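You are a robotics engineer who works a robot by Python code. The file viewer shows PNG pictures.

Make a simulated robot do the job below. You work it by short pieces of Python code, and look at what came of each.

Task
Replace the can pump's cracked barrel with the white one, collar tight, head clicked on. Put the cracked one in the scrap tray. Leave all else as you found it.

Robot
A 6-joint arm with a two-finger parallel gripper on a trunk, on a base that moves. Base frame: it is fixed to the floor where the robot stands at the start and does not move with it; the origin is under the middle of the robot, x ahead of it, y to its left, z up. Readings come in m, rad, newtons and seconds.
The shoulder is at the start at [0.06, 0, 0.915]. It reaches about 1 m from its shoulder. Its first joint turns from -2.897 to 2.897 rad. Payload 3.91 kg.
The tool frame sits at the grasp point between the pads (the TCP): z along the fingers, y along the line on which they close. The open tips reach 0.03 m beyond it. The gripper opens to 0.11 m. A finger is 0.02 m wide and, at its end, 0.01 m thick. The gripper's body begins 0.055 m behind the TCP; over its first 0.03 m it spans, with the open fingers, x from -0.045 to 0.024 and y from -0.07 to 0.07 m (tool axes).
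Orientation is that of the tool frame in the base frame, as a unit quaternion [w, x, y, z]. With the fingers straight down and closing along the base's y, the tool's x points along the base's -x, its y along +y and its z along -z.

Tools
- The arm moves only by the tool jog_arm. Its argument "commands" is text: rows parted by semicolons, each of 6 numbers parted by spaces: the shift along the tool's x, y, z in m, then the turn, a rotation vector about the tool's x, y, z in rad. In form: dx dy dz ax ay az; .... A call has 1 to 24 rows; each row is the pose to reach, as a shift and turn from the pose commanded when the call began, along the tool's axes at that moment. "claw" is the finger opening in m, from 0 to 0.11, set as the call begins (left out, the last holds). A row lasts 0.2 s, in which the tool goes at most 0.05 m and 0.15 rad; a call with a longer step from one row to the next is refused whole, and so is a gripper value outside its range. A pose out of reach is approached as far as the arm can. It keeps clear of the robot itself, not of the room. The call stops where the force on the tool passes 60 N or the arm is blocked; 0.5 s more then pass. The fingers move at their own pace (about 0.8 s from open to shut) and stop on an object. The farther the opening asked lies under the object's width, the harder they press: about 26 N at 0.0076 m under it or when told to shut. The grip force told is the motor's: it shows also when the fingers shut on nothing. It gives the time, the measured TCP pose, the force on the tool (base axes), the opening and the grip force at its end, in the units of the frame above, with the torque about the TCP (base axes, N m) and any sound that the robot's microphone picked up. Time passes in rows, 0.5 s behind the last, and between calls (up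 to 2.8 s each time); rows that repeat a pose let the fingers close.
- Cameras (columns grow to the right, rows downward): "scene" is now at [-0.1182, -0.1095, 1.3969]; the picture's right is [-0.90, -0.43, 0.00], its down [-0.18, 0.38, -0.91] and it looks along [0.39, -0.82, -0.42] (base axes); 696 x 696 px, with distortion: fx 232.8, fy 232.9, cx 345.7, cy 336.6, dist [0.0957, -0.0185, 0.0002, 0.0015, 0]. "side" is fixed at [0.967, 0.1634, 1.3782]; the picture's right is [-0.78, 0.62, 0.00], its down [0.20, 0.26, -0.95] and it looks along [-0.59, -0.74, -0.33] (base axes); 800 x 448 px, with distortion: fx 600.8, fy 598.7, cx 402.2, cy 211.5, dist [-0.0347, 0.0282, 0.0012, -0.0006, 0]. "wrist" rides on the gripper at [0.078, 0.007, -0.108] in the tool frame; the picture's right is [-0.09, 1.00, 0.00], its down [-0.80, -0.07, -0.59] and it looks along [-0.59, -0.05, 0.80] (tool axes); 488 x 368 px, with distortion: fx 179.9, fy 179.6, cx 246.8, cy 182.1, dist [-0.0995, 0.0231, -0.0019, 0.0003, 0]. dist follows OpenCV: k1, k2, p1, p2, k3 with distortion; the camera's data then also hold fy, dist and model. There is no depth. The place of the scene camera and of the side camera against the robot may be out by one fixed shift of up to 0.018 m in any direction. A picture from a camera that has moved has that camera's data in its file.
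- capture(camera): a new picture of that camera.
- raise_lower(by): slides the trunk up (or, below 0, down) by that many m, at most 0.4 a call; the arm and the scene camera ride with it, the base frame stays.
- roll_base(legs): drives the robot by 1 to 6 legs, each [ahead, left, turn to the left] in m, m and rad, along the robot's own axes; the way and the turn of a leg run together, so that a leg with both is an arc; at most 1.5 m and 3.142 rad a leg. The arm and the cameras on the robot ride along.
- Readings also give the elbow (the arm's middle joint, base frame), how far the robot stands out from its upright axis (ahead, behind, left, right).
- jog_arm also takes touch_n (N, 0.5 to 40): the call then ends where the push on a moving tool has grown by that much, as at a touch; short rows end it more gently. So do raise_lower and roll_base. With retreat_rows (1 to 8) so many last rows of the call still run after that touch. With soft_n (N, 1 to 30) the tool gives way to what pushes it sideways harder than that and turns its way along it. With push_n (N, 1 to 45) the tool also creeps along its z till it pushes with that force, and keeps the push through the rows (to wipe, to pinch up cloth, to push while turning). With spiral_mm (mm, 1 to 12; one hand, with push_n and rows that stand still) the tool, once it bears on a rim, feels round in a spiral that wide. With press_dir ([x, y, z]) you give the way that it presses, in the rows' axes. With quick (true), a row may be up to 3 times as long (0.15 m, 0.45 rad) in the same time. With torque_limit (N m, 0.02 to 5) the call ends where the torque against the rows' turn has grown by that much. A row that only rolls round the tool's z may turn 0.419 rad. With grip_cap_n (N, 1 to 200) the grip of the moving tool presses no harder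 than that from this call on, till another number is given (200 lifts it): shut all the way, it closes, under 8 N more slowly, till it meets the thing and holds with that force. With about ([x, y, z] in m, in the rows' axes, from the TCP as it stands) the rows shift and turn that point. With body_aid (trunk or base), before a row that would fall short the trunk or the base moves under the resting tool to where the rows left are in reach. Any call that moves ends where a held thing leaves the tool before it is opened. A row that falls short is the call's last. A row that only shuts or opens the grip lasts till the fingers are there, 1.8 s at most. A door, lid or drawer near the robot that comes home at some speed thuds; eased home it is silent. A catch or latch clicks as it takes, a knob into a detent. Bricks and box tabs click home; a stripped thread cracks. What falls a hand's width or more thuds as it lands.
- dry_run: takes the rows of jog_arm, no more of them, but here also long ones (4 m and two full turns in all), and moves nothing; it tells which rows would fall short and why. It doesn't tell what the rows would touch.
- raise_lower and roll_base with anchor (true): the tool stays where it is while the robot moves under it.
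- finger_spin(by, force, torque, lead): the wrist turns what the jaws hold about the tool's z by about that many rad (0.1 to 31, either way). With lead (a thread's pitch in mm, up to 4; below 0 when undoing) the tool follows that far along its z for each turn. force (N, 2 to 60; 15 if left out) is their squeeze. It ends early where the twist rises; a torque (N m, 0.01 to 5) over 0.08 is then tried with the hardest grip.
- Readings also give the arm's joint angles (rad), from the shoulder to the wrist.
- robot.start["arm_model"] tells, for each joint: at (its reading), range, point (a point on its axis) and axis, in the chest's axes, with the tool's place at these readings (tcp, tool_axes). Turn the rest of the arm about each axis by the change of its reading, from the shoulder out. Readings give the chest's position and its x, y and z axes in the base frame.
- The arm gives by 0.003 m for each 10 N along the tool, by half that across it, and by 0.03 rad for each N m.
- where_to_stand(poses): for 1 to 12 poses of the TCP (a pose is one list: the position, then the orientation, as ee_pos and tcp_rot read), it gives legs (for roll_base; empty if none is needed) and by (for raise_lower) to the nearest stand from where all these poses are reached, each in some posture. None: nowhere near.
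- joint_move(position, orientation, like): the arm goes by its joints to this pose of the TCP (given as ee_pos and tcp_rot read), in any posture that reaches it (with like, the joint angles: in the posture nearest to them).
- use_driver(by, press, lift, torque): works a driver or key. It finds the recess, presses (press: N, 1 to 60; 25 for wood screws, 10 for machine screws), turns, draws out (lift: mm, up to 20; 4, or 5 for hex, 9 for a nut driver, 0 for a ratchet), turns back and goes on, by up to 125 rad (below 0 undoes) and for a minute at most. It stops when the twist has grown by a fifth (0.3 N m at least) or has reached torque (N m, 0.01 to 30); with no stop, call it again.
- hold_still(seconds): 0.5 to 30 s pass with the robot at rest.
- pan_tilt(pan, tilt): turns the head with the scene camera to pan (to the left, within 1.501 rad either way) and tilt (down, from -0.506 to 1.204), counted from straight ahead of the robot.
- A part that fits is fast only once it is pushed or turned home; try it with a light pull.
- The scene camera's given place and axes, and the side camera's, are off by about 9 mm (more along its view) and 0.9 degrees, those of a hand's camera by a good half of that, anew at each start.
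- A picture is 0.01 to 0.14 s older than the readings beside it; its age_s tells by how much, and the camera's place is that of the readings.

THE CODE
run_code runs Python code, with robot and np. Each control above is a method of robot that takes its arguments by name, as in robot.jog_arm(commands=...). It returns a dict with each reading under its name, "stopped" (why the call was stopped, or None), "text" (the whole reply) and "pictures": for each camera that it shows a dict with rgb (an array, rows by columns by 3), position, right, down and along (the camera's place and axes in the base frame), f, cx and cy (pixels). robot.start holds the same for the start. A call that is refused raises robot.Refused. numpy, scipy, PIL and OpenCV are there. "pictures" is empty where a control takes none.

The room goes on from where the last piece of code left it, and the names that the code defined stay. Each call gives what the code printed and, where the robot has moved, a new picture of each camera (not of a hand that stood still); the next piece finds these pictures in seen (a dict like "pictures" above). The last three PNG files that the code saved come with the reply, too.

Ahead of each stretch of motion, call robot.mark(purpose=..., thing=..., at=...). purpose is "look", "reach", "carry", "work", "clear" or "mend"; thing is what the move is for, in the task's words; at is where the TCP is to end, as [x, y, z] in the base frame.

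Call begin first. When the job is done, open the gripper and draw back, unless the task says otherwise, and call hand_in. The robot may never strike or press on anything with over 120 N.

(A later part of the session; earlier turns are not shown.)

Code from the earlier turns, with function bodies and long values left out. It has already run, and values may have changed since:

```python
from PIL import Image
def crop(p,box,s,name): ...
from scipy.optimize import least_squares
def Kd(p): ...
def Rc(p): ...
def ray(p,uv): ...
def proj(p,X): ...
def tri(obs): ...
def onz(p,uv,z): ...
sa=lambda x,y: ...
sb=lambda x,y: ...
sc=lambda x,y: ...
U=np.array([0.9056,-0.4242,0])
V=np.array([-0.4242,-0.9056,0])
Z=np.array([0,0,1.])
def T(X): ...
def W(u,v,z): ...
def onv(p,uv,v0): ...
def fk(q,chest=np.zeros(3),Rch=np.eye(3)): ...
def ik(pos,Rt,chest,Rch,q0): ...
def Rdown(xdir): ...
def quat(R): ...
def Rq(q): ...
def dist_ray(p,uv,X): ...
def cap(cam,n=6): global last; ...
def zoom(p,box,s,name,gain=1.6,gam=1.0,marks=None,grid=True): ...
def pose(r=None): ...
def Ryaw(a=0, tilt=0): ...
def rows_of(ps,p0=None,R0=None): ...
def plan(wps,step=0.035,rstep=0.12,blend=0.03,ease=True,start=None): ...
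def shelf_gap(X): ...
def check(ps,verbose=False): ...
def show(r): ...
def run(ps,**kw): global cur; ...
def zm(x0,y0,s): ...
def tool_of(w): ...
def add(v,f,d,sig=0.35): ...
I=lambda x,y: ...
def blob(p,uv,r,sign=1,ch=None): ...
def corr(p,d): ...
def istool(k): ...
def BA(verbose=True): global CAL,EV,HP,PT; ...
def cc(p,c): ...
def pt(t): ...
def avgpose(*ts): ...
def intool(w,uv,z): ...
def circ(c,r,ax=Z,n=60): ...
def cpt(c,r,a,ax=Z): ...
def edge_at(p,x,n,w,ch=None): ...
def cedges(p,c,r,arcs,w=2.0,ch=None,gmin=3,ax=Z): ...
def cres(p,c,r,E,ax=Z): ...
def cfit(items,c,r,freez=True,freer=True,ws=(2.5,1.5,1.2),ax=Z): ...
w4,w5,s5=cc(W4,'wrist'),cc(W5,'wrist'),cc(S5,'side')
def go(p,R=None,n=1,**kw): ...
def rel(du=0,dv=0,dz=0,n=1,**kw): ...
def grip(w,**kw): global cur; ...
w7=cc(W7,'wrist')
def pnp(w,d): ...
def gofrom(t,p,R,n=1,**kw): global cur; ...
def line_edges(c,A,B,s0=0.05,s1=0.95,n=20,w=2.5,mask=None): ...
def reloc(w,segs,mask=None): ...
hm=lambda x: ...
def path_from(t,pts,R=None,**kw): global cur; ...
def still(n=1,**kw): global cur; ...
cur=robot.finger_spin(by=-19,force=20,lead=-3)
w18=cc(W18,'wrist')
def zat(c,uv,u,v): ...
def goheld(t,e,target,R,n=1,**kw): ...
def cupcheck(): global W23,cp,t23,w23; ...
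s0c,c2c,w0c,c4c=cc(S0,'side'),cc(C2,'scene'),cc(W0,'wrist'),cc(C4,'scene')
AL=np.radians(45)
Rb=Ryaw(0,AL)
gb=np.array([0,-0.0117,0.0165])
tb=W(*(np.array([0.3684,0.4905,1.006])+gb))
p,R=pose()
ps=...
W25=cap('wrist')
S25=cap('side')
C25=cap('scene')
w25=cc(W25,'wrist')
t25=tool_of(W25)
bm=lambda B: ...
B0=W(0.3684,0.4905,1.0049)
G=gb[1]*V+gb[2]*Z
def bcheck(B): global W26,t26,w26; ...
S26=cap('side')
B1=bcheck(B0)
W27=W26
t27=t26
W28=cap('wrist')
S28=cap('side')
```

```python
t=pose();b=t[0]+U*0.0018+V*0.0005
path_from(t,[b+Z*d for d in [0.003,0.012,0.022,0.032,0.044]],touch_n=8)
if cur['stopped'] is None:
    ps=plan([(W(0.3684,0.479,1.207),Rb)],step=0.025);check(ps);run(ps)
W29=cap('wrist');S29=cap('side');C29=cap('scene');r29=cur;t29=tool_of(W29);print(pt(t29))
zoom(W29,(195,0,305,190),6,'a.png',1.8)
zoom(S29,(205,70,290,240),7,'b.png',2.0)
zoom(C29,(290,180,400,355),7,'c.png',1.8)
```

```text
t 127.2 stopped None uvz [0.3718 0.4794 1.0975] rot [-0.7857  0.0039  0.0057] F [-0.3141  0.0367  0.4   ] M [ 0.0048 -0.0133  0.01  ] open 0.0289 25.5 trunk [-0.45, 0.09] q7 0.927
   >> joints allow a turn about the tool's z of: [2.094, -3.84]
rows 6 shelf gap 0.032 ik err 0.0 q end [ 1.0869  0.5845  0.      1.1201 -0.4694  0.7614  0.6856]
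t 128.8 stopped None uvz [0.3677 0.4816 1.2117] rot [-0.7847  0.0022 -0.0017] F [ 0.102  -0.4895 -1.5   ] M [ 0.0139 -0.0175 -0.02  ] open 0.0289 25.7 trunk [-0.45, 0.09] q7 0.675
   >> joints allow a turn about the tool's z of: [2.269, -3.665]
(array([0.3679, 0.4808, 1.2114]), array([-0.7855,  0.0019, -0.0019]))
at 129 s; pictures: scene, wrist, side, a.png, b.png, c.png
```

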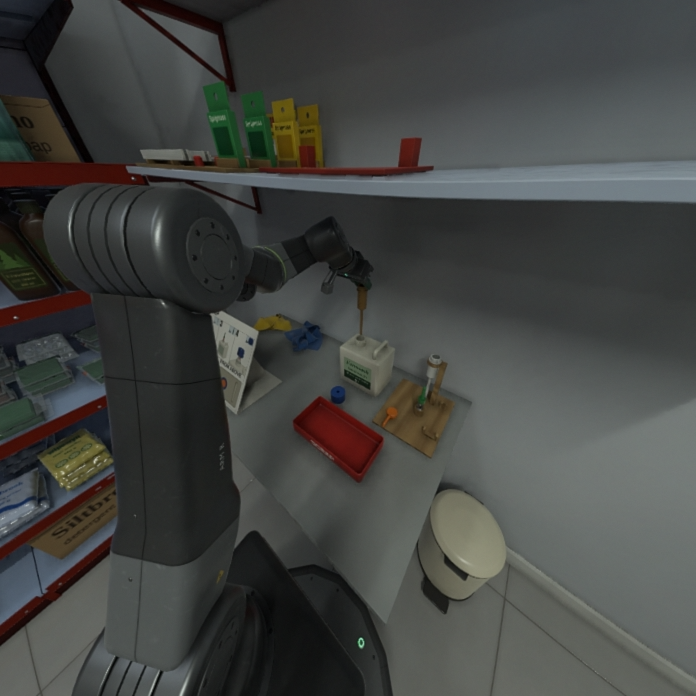

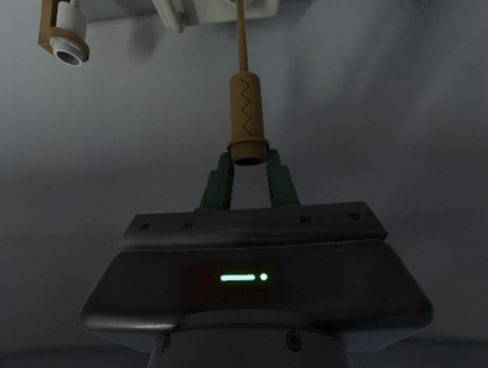

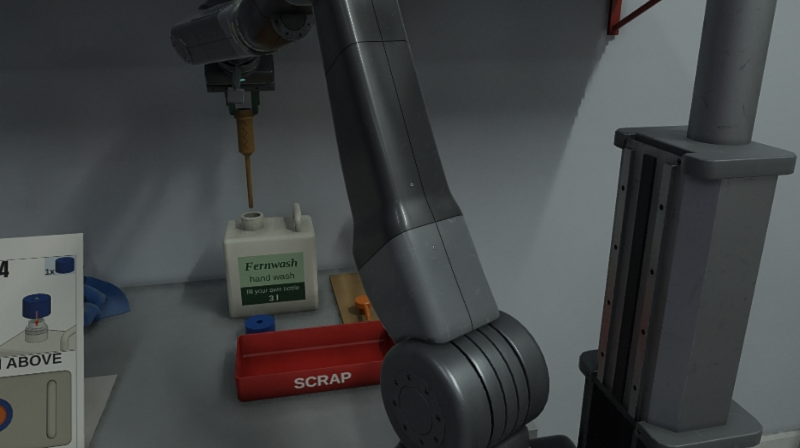

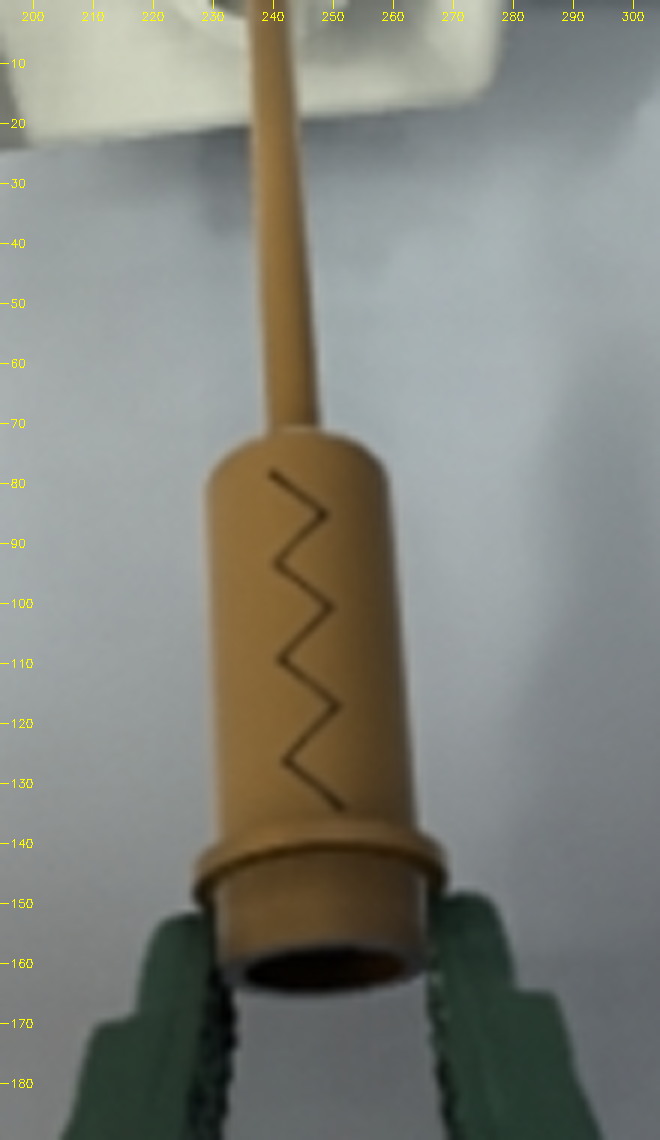

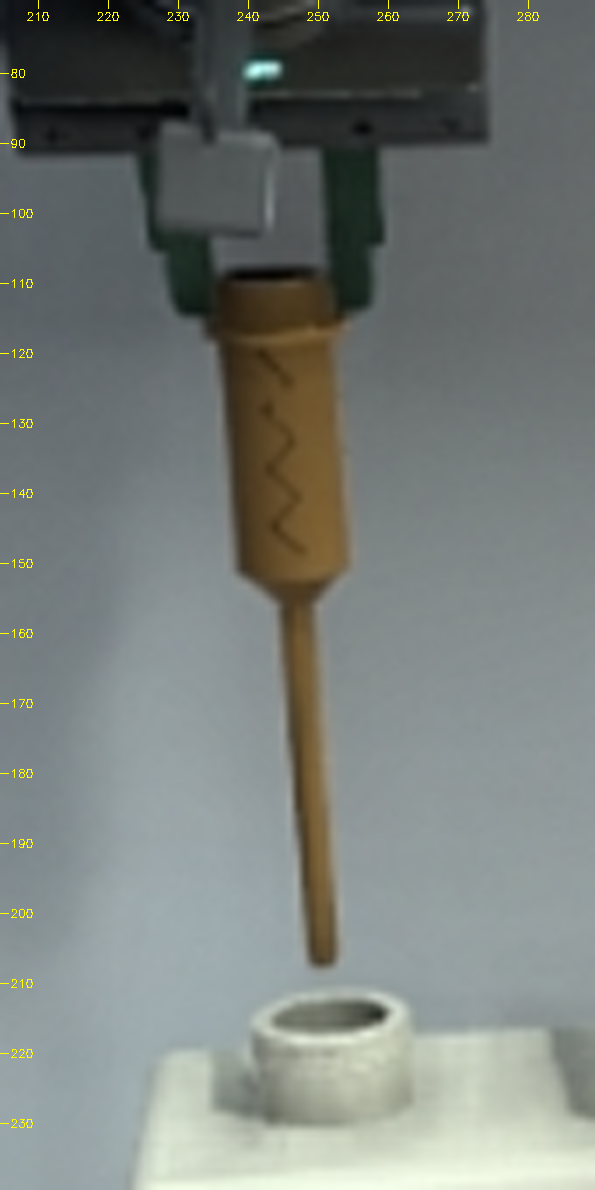

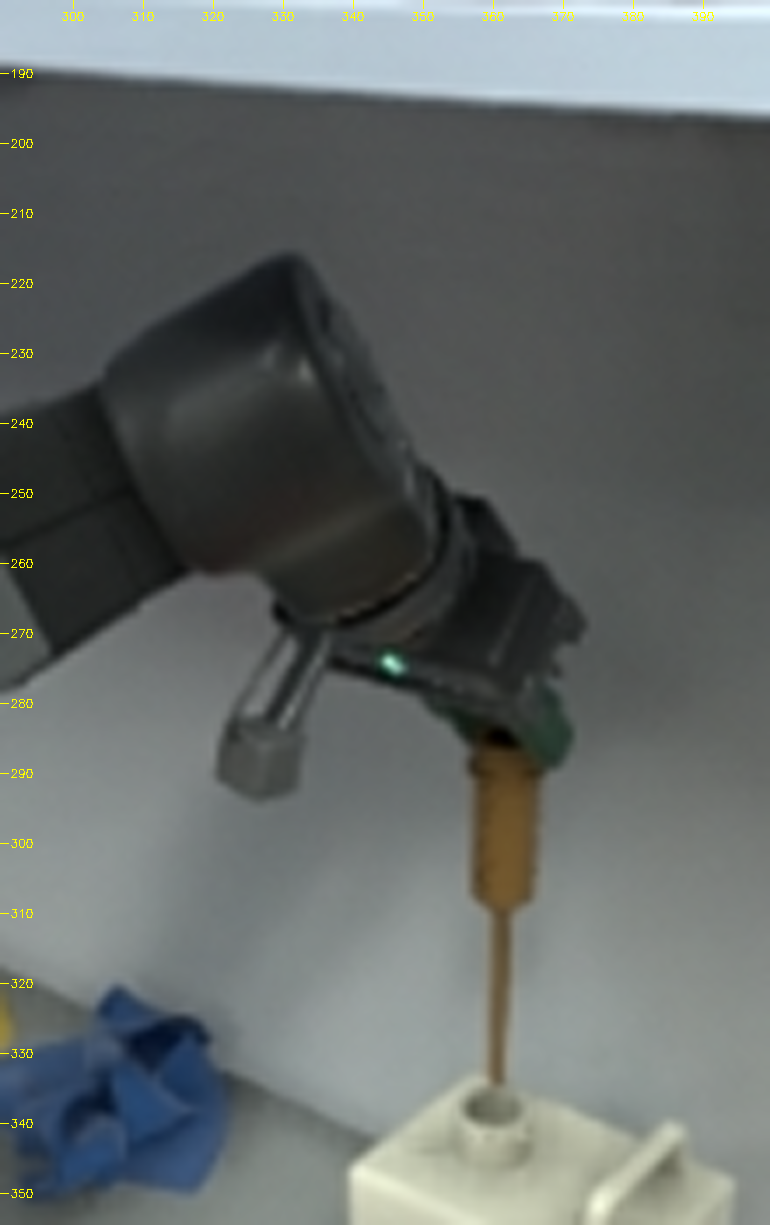

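```python
s29,c29=cc(S29,'side'),cc(C29,'scene')
tip,e=tri([(s29,zm(205,70,7)(322,961)),(c29,zm(290,180,7)(496,1082))]);print('tip',T(tip),e)
bb,e=tri([(s29,zm(205,70,7)(293,566)),(c29,zm(290,180,7)(502,887))]);print('body bot',T(bb),e)
NK,nr=cfit([(s29,[(0,354)],[1,1,1]),(c29,[(0,354)],[1,1,1])],W(0.3685,0.4905,0.9906),0.0155,ws=(1.2,1.2))
t29=avgpose(tool_of(W29),pose(r29))
e_top=t27[1].T@(B1-t27[0]);e_tip=t29[1].T@(tip-t29[0]);print(e_top,e_tip,np.linalg.norm(e_tip-e_top),np.degrees(np.arctan2(*(e_tip-e_top)[[0,2]])))
Rt_=Ryaw(-np.pi/2-0.025,np.radians(-40))
pf=W(0.192,0.224,0.826)-Rt_@e_top;print('final',T(pf),'tip',T(pf+Rt_@e_tip))
ps=plan([(W(0.36,0.39,1.208),Ryaw(0,AL)),(W(0.29,0.28,1.13),Ryaw(-0.5,0.42)),(W(0.195,0.228,0.98),Ryaw(-1.35,-0.45)),(pf+Z*0.03,Rt_)],step=0.04,rstep=0.115,blend=0.04);check(ps)
for a,R in ps: print(T(a),T(a+R@e_tip))
print(robot.dry_run(commands=rows_of(ps))['text'] if len(ps)<=24 else 'long')
```

```text
tip [0.3691 0.4922 1.0061] [0.0004 0.0004]
body bot [0.3689 0.4916 1.1177] [0.0007 0.0007]
circle [0.3684 0.4884 0.9915] r 0.0151 rms 0.21 [60, 60]
[0.0033 0.0006 0.0208] [0.1375 0.0008 0.1531] 0.18845249926358262 45.40596953663147
final [0.1762 0.223  0.8398] tip [0.3798 0.2289 0.8109]
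rows 23 shelf gap 0.028 ik err 0.0 q end [1.7597 0.8031 0.     1.6603 0.8319 1.0232 0.8041]
[0.3661 0.4625 1.2109] [0.3673 0.4734 1.0055]
[0.3629 0.4244 1.2093] [0.3639 0.4354 1.0039]
[0.3568 0.3919 1.2039] [0.3578 0.4016 0.9984]
[0.3462 0.3683 1.1926] [0.3504 0.3651 0.9869]
[0.3337 0.3487 1.1787] [0.342  0.3328 0.9737]
[0.3212 0.329  1.1647] [0.3348 0.301  0.9613]
[0.3087 0.3093 1.1508] [0.3286 0.2699 0.9498]
[0.2964 0.2907 1.1368] [0.3235 0.2407 0.9391]
[0.2858 0.2786 1.1229] [0.3254 0.22   0.9298]
[0.2768 0.2728 1.1091] [0.3335 0.2083 0.9222]
[0.268  0.268  1.0953] [0.3417 0.1991 0.9159]
[0.2593 0.2632 1.0815] [0.3496 0.1917 0.911 ]
[0.2505 0.2584 1.0676] [0.3571 0.1859 0.9073]
[0.2418 0.2536 1.0538] [0.3638 0.1817 0.9046]
[0.233  0.2488 1.04  ] [0.3697 0.1793 0.9028]
[0.2242 0.244  1.0262] [0.3745 0.1785 0.9018]
[0.2155 0.2392 1.0123] [0.3781 0.1794 0.9014]
[0.2067 0.2344 0.9985] [0.3803 0.1817 0.9015]
[0.1983 0.23   0.9822] [0.3814 0.1859 0.8993]
[0.1912 0.2271 0.9562] [0.3827 0.1955 0.8881]
[0.1851 0.2254 0.9221] [0.3833 0.2084 0.8695]
[0.1792 0.2238 0.8872] [0.3816 0.222  0.8504]
[0.1762 0.223  0.8698] [0.3798 0.2289 0.8409]
every row is in reach
at 129 s; pictures: scene, wrist, side
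```

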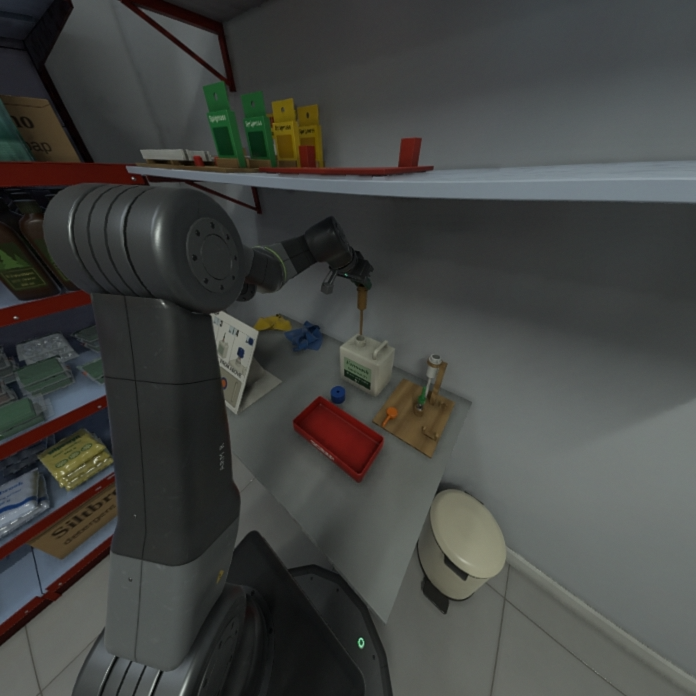

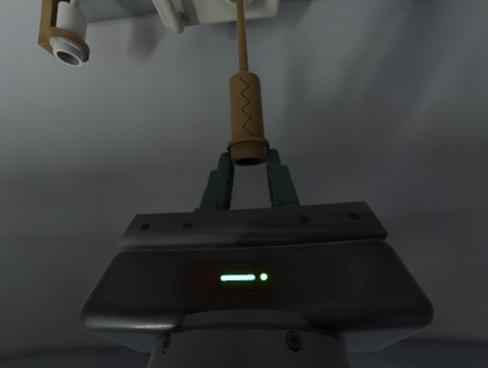

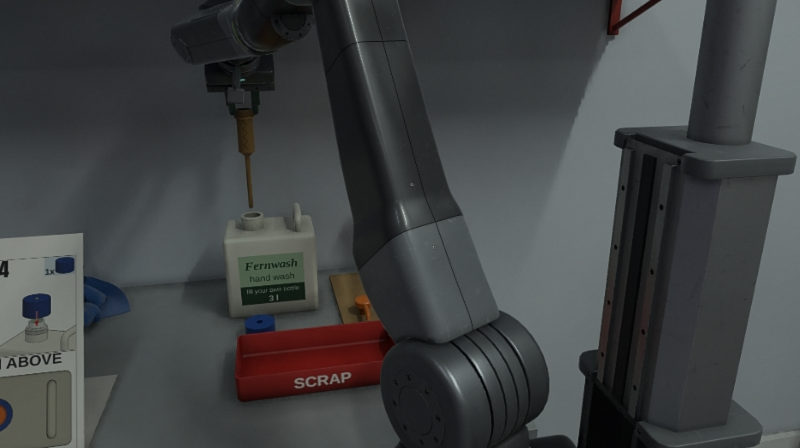

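```python
robot.mark(purpose="carry",thing="the cracked barrel",at=list(pf))
run(ps)
W30=cap('wrist');S30=cap('side');C30=cap('scene');t30=tool_of(W30);print(pt(t30))
mk=[t30[0]+t30[1]@e for e in (e_tip,e_top)]
zoom(W30,(130,0,370,215),5,'a.png',1.8,marks=proj(cc(W30,'wrist'),mk))
zoom(S30,(220,270,440,420),5,'b.png',2.0,marks=proj(cc(S30,'side'),mk))
zoom(C30,(280,370,470,500),6,'c.png',1.8,marks=proj(cc(C30,'scene'),mk))
```

```text
t 133.9 stopped None uvz [0.1767 0.2209 0.8669] rot [ 0.537   0.5536 -1.5258] F [-0.102   0.4895  0.    ] M [ 0.0144 -0.0399 -0.01  ] open 0.0289 26.3 trunk [-0.45, 0.09] q7 0.799
   >> joints allow a turn about the tool's z of: [2.094, -3.665]
(array([0.1757, 0.2201, 0.8674]), array([ 0.5382,  0.5502, -1.5266]))
at 134 s; pictures: scene, wrist, side, a.png, b.png, c.png
```

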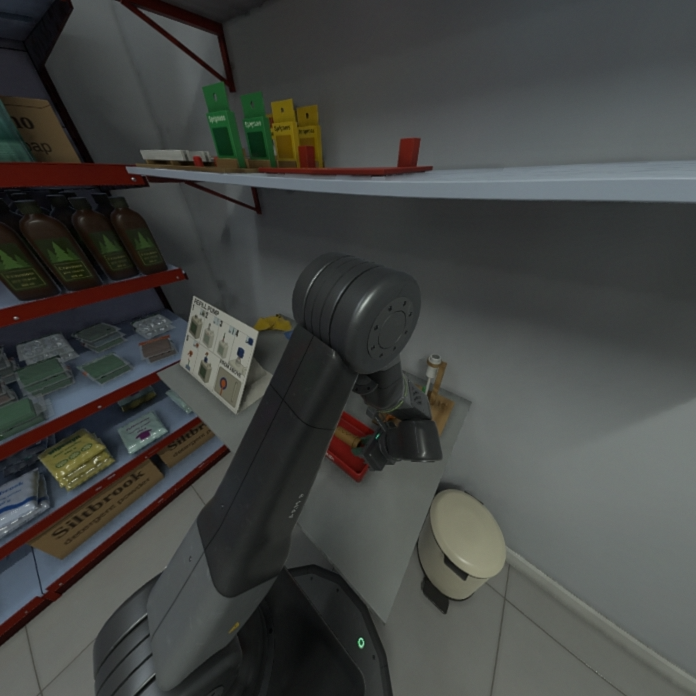

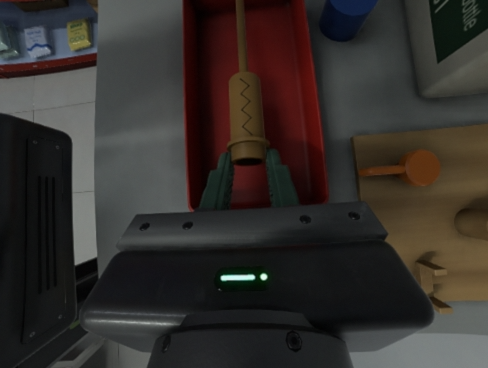

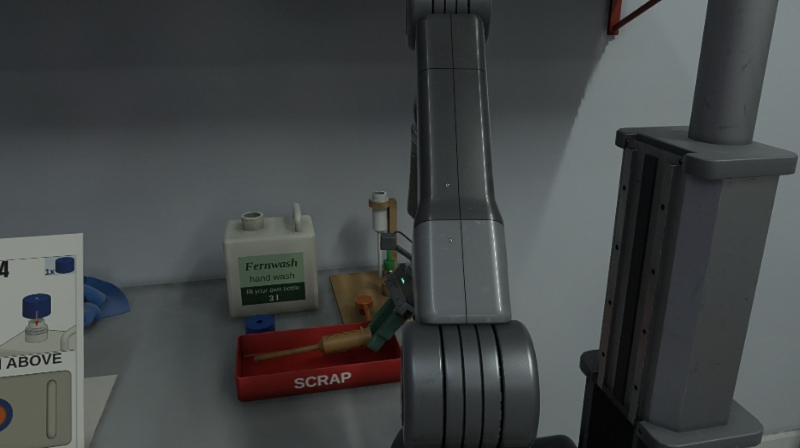

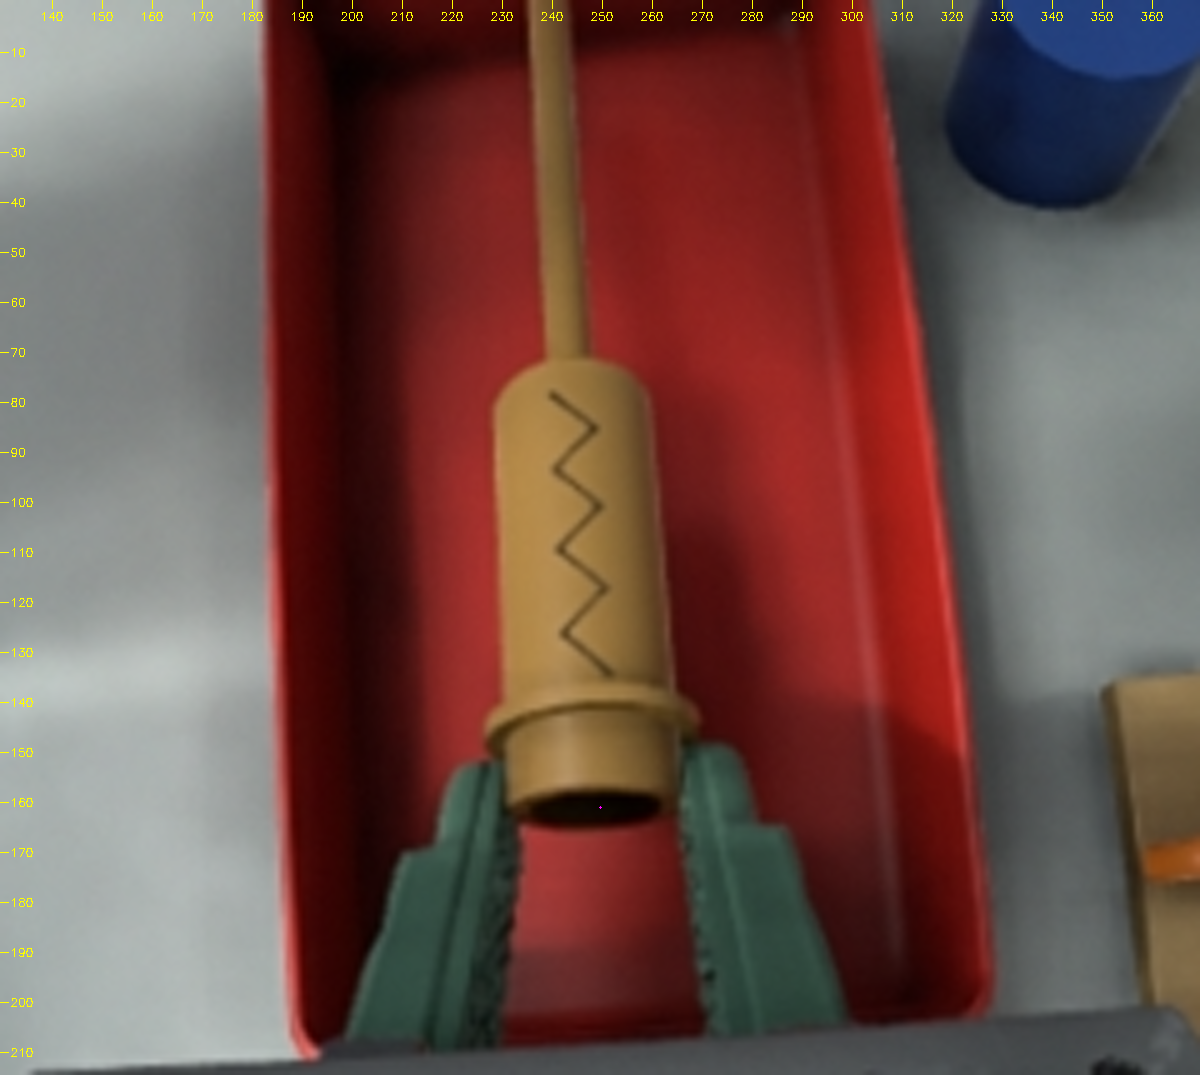

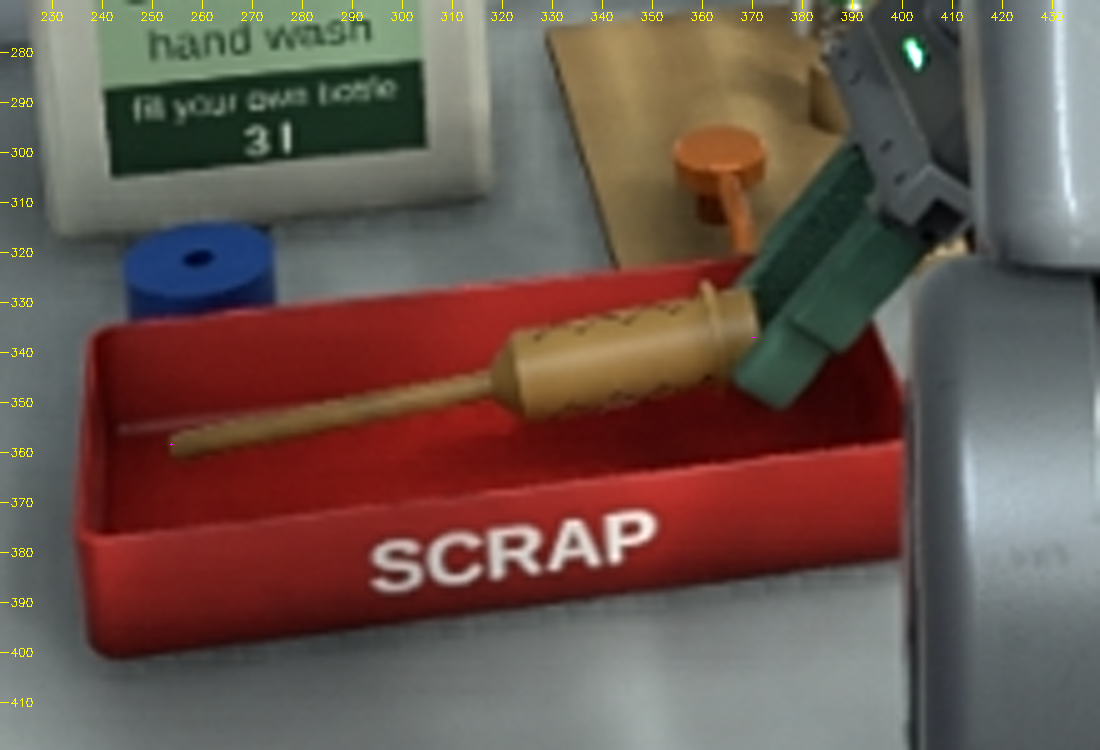

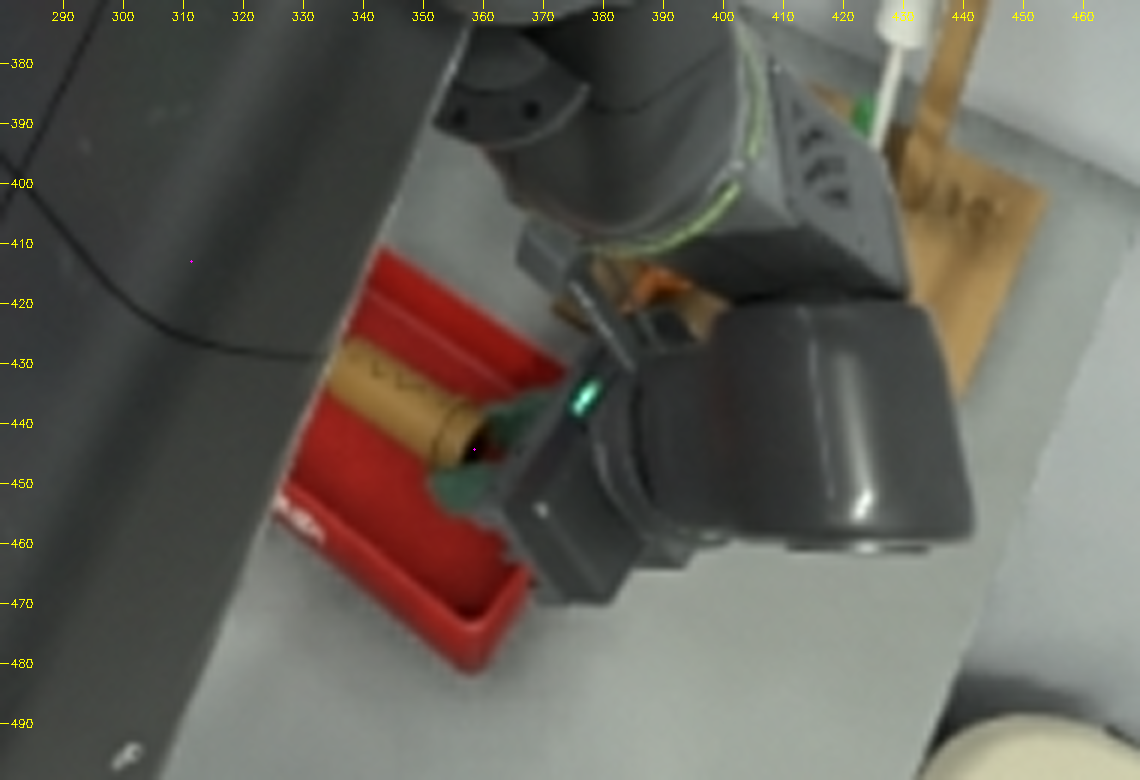

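```python
rel(dz=-0.032,dv=0.002,n=8,touch_n=3)
if T(pose()[0])[2]<0.848:
    robot.mark(purpose="clear",thing="the cracked barrel",at=list(W(0.16,0.22,0.92)))
    grip(0.052)
W31=cap('wrist',3);zoom(W31,(130,0,370,215),4,'a.png',1.8)
WB=W(0.1115,0.5274,1.006)
p,R=pose()
ps=plan([(p+Z*0.06-U*0.015,R),(W(0.125,0.29,1.04),Ryaw(-0.7,0.1)),(W(0.1115,0.46,1.06),Rb),(WB+G-Rb[:,2]*0.018,Rb)],step=0.04,rstep=0.125,blend=0.04);check(ps,True)
```

```text
t 136.5 stopped None uvz [0.1756 0.2232 0.8365] rot [ 0.54    0.5528 -1.5256] F [-0.235   0.4414  0.3   ] M [-0.0113  0.0937  0.05  ] open 0.0289 25.9 trunk [-0.45, 0.09] q7 0.742
   >> joints allow a turn about the tool's z of: [2.269, -3.665]
t 137.3 stopped None uvz [0.1757 0.2235 0.836 ] rot [ 0.5418  0.5539 -1.5232] F [ 0.1811 -0.0848  0.    ] M [-0.0096  0.0266  0.01  ] open 0.0519 0.2 trunk [-0.45, 0.09] q7 0.742
   >> mean force: [-0.35, 0.19, 0.85]
   >> joints allow a turn about the tool's z of: [2.269, -3.665]
[0.1708 0.2235 0.8554] [1.7718 0.8392 0.     1.6495 0.8349 1.0118 0.7763] [0.0782 0.1743 0.3715] 0.0
[0.1622 0.2247 0.8902] [1.7861 0.7632 0.     1.6435 0.7928 1.0748 0.8381] [0.0889 0.1601 0.3368] 0.0
[0.1571 0.2302 0.9105] [1.7546 0.709  0.     1.6265 0.6966 1.0833 0.8625] [0.099  0.1502 0.3069] 0.0
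[0.1533 0.2372 0.9258] [1.7187 0.6709 0.     1.6078 0.6024 1.0835 0.8743] [0.1076 0.1434 0.2826] 0.0
[0.1495 0.2443 0.941 ] [1.6836 0.6365 0.     1.5907 0.5088 1.0845 0.8802] [0.1168 0.1384 0.2593] 0.0
[0.1458 0.2513 0.9562] [1.6494 0.6053 0.     1.5757 0.416  1.0855 0.8802] [0.1261 0.135  0.2371] 0.0
[0.142  0.2584 0.9715] [1.6164 0.577  0.     1.563  0.324  1.0856 0.8747] [0.1353 0.1316 0.2163] 0.0
[0.1382 0.2654 0.9867] [1.5847 0.5509 0.     1.553  0.2328 1.0838 0.8639] [0.1444 0.1269 0.1968] 0.0
[0.1344 0.2724 1.002 ] [1.5547 0.5269 0.     1.546  0.1425 1.0795 0.8483] [0.1533 0.1209 0.1787] 0.0
[0.1307 0.2795 1.0172] [1.5267 0.5044 0.     1.5422 0.0528 1.072  0.8284] [0.1619 0.1155 0.1621] 0.0
[0.127  0.2875 1.0316] [ 1.5006  0.4859  0.      1.54   -0.0363  1.0594  0.8049] [0.1692 0.109  0.1478] 0.0
[0.1243 0.302  1.0405] [ 1.4861  0.479   0.      1.539  -0.0991  1.0068  0.7624] [0.1721 0.1056 0.1406] 0.0
[0.1224 0.3229 1.0439] [ 1.484   0.4845  0.      1.5375 -0.1331  0.9139  0.7013] [0.1699 0.1054 0.1407] 0.0
[0.1207 0.3449 1.0465] [ 1.4855  0.4953  0.      1.5347 -0.1619  0.815   0.6364] [0.1657 0.1063 0.1432] 0.0
[0.1189 0.3668 1.049 ] [ 1.4907  0.5091  0.      1.5309 -0.1835  0.7123  0.5652] [0.1603 0.108  0.1472] 0.0
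[0.1172 0.3887 1.0516] [ 1.4994  0.5262  0.      1.5242 -0.1937  0.6077  0.4836] [0.1537 0.1101 0.1527] 0.0
[0.1154 0.4106 1.0542] [ 1.511   0.5471  0.      1.5122 -0.1852  0.5038  0.3843] [0.1458 0.1113 0.1596] 0.0
[0.1137 0.4325 1.0568] [ 1.5251  0.5717  0.      1.491  -0.1431  0.4057  0.2521] [0.1367 0.1128 0.1676] 0.0
[0.112  0.455  1.0581] [ 1.5415  0.6026  0.      1.4539 -0.0389  0.3208  0.059 ] [0.1259 0.1136 0.1778] 0.0
[0.1115 0.4857 1.0452] [ 1.5464  0.6758  0.      1.373   0.0041  0.3062 -0.007 ] [0.1029 0.1144 0.1939] 0.0
[0.1115 0.503  1.0352] [ 1.5464  0.7218  0.      1.3237  0.0039  0.3095 -0.0067] [0.0908 0.1158 0.2039] 0.0
rows 21 shelf gap 0.078 ik err 0.0 q end [ 1.5464  0.7218  0.      1.3237  0.0039  0.3095 -0.0067]
at 138 s; pictures: scene, wrist, side, a.png
```

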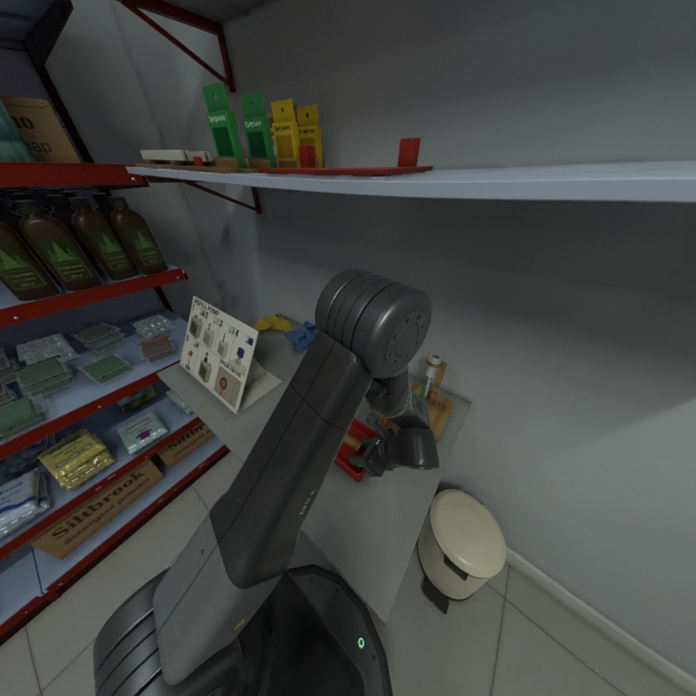

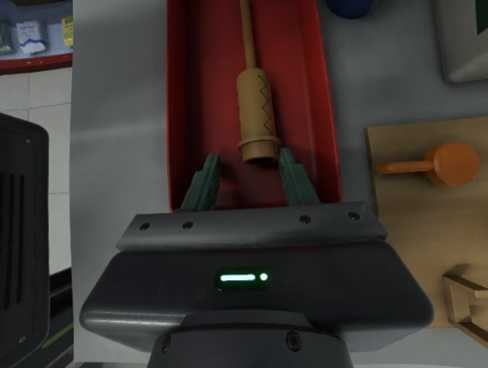

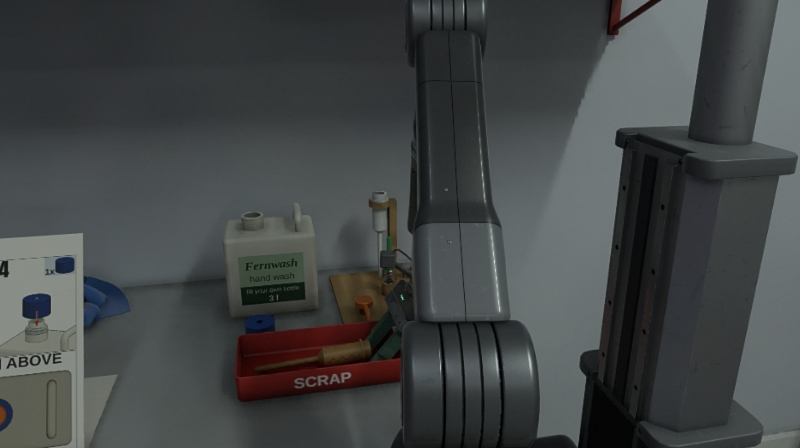

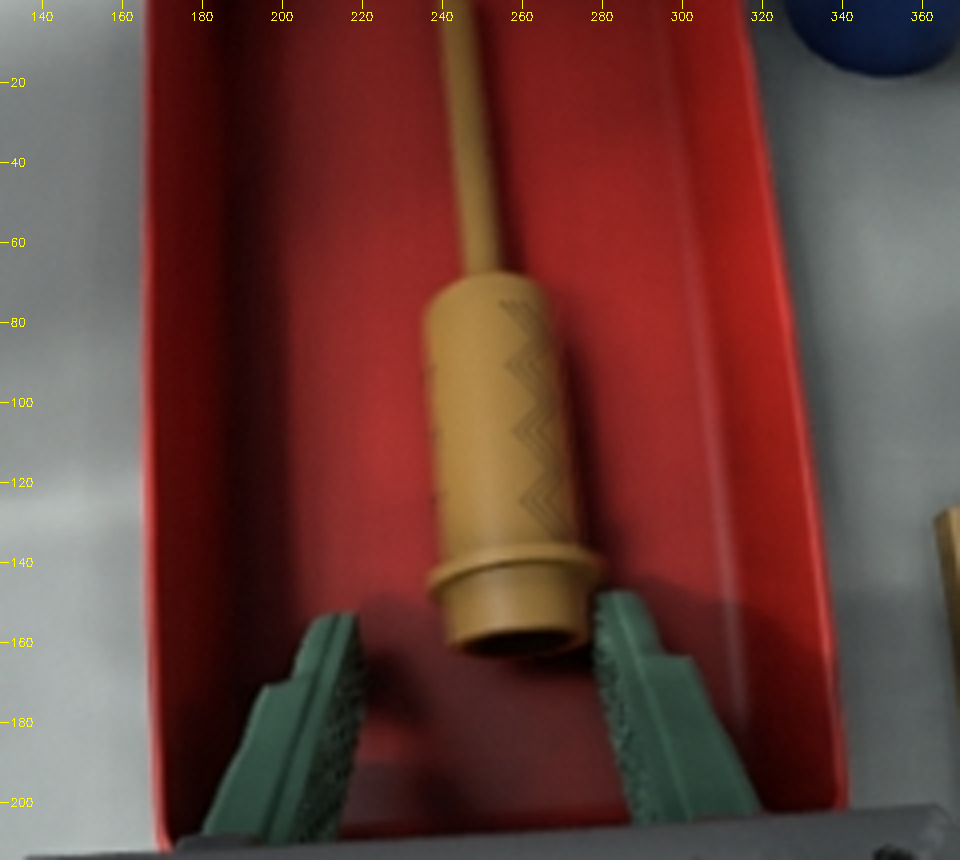

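```python
p,R=pose()
ps=plan([(p-R[:,2]*0.055,R),(W(0.125,0.29,1.04),Ryaw(-0.7,0.1)),(W(0.1115,0.46,1.06),Rb),(WB+G-Rb[:,2]*0.018,Rb)],step=0.04,rstep=0.125,blend=0.03);check(ps)
robot.mark(purpose="reach",thing="the white barrel",at=list(WB+G))
run(ps)
W32=cap('wrist');w32=cc(W32,'wrist');t32=tool_of(W32);print(pt(t32));C32=cap('scene')
bm=lambda B:np.vstack([circ(B,0.0145,n=30),circ(B,0.0118,n=20),circ(B-Z*0.0122,0.0188,n=30),circ(B-Z*0.015,0.0188,n=30)])
zoom(W32,(195,105,305,195),10,'a.png',1.6,marks=proj(w32,bm(WB)))
cfit([(w5,[(0,354)],[1,1,1]),(w4,[(0,354)],[1,1,1]),(w18,[(0,354)],[1,1,1]),(w7,[(0,354)],[1,1,1]),(w32,[(0,354)],[1,1,1]),(c4c,[(0,354)],[1,1,1])],WB,0.0118,ws=(2,1.2))
```

```text
rows 21 shelf gap 0.078 ik err 0.0 q end [ 1.5464  0.7218  0.      1.3237  0.0039  0.3095 -0.0067]
t 142.4 stopped None uvz [0.1109 0.5035 1.0357] rot [-0.7878 -0.0046 -0.0034] F [-0.6053 -0.8208  0.5   ] M [ 0.0133  0.0048 -0.02  ] open 0.0519 0.0 trunk [-0.45, 0.09] q7 0.003
   >> joints allow a turn about the tool's z of: [2.967, -2.967]
(array([0.1085, 0.5017, 1.0365]), array([-0.7877, -0.0027, -0.0051]))
circle [0.1118 0.5281 1.0066] r 0.0115 rms 0.46 [60, 59, 60, 60, 50, 60]
at 142 s; pictures: scene, wrist, side, a.png
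```

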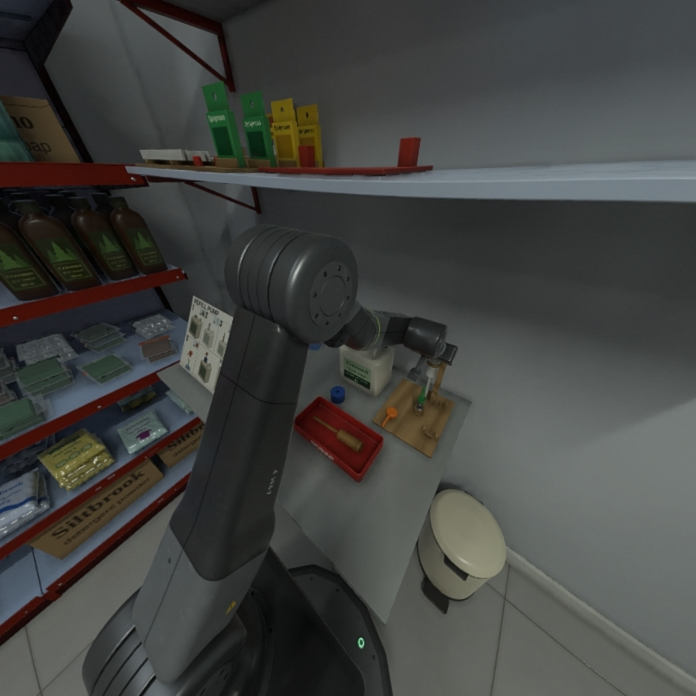

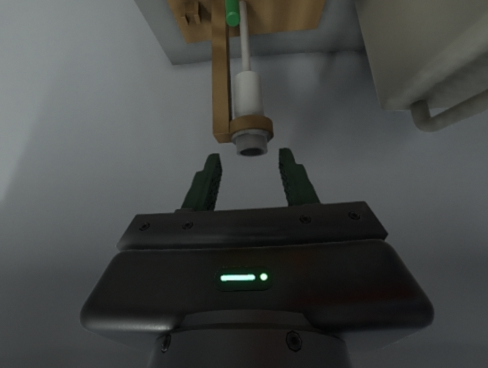

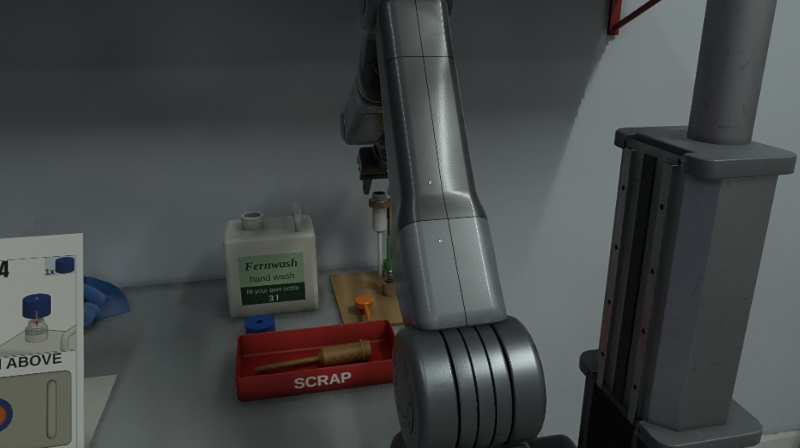

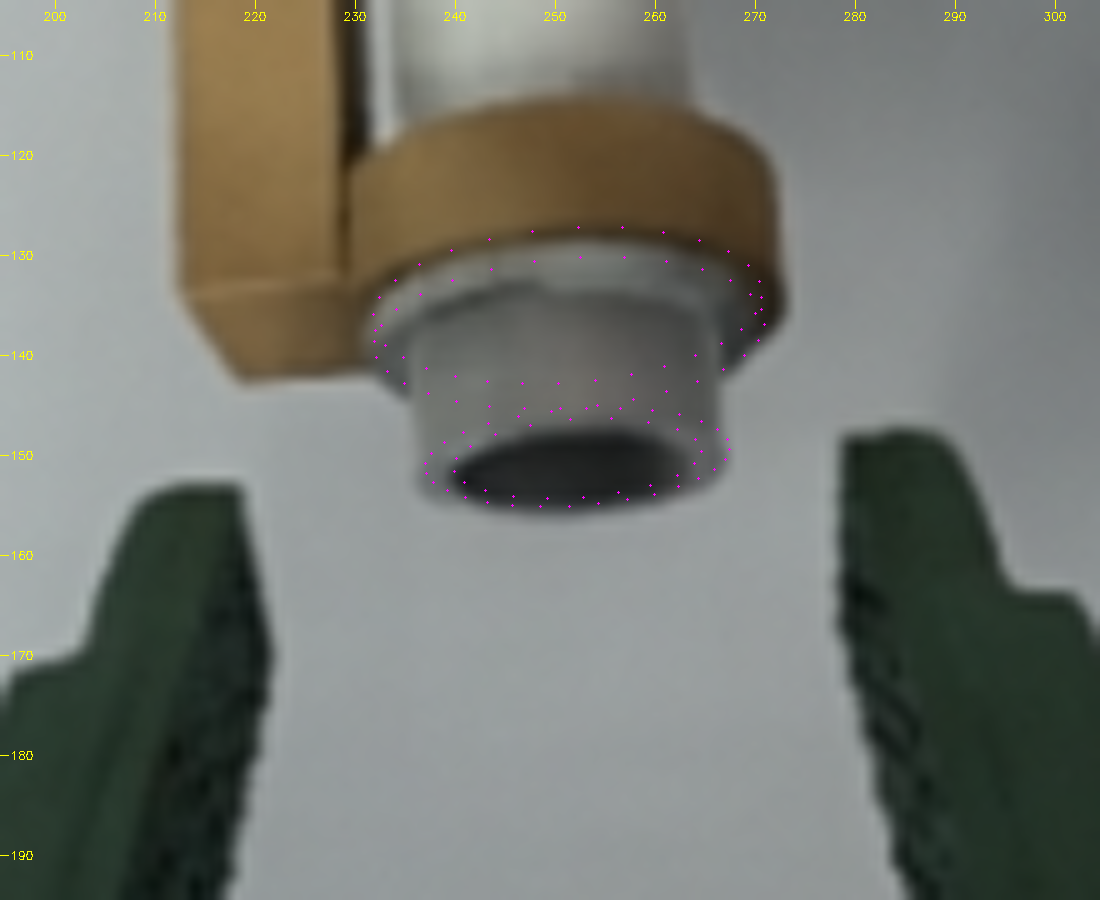

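```python
Bw=W(0.111,0.527,1.0068)
gofrom(t32,Bw+G,Rb,2,claw=0.044)
W33=cap('wrist');w33=cc(W33,'wrist');t33=tool_of(W33);print(pt(t33))
def wfit(w,B):
    for ww in (3,1.5):
        E1=cedges(w,B,0.0116,[(0,354)],ww,[1,1,1])
        s=least_squares(lambda x:cres(w,B+(x[0]*U+x[1]*Z)*1e-3,0.0116,E1),np.zeros(2),loss='soft_l1',f_scale=.3);B=B+(s.x[0]*U+s.x[1]*Z)*1e-3
    return B
Bw1=wfit(w33,Bw);cn=t33[0]+t33[1]@np.array([0.0096,0,0.029]);print('B',T(Bw1),'corner-B',T(cn)-T(Bw1))
zoom(W33,(195,115,305,195),10,'a.png',1.6,marks=proj(w33,bm(Bw1)))
```

```text
t 143.3 stopped None uvz [0.1129 0.5171 1.0221] rot [-0.7847  0.0022  0.0057] F [ 0.6029 -0.8346  0.7   ] M [-0.0054  0.0357  0.    ] open 0.0441 0.0 trunk [-0.45, 0.09] q7 -0.019
   >> joints allow a turn about the tool's z of: [2.967, -2.967]
(array([0.1112, 0.5169, 1.0232]), array([-0.7856,  0.002 ,  0.0025]))
B [0.111  0.527  1.0071] corner-B [ 0.0003  0.0036 -0.0112]
at 143 s; pictures: scene, wrist, side, a.png
```

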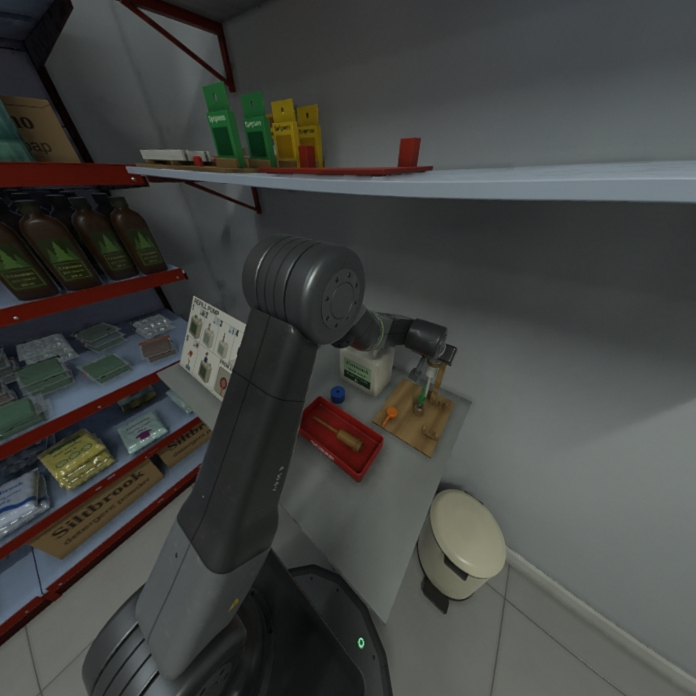

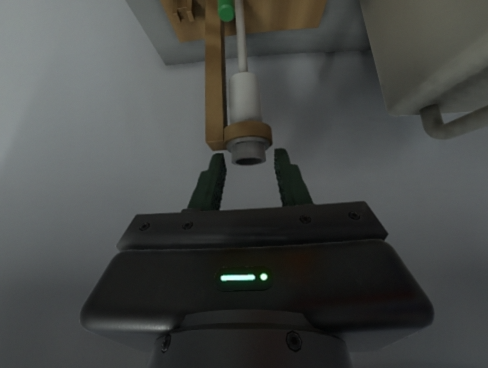

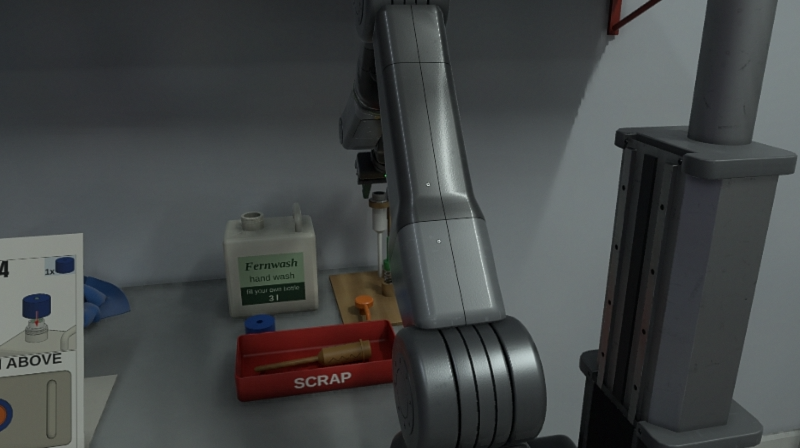

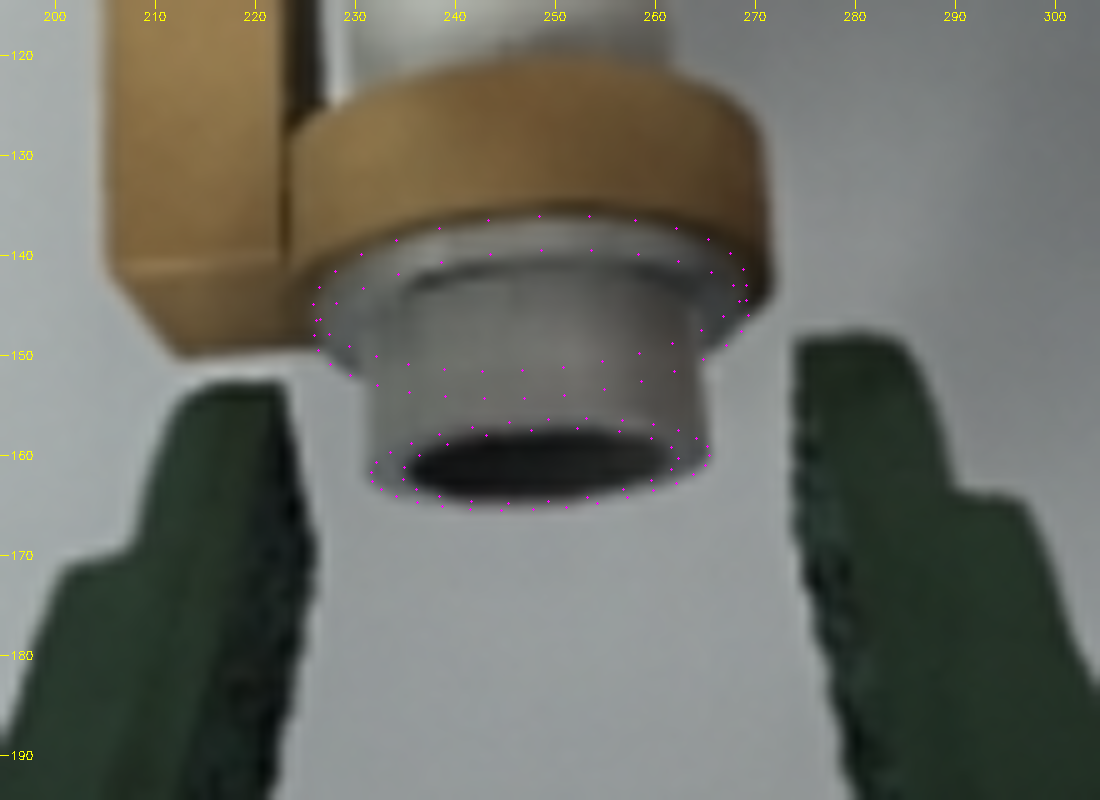

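```python
path_from(t33,[t33[0]-V*0.0015-U*0.0003]*2,claw=0.0)
W34=cap('wrist',3);w34=cc(W34,'wrist');t34=tool_of(W34);Bw1=wfit(w34,Bw);e_topw=t34[1].T@(Bw1-t34[0]);print(pt(t34),e_topw)
if 0.025<cur['opening']<0.032:
    robot.mark(purpose="carry",thing="the white barrel",at=list(B0+G))
    rel(dz=0.076,n=8,touch_n=6)
W35=cap('wrist');S35=cap('side');print(pt(tool_of(W35)))
Image.fromarray(np.hstack([zoom(w,(195,0,295,190),6,None,1.6) for w in (W34,W35)])).save('a.png')
```

```text
t 144.5 stopped None uvz [0.1117 0.5163 1.0225] rot [-0.7835  0.005   0.0046] F [ 0.3313 -0.7073  0.5   ] M [0.0224 0.0006 0.03  ] open 0.0288 25.9 trunk [-0.45, 0.09] q7 -0.021
   >> joints allow a turn about the tool's z of: [2.967, -2.967]
(array([0.1111, 0.5139, 1.0216]), array([-0.7811,  0.0046,  0.0017])) [ 0.0022 -0.0004  0.0208]
t 148.1 stopped None uvz [0.1127 0.5147 1.0996] rot [-0.7829  0.0033  0.0029] F [-0.6225 -0.1501  0.6   ] M [-0.0181  0.0085 -0.02  ] open 0.0288 25.9 trunk [-0.45, 0.09] q7 -0.016
   >> joints allow a turn about the tool's z of: [2.967, -2.967]
(array([0.1121, 0.514 , 1.0979]), array([-0.7822,  0.0038,  0.0016]))
at 148 s; pictures: scene, wrist, side, a.png
```

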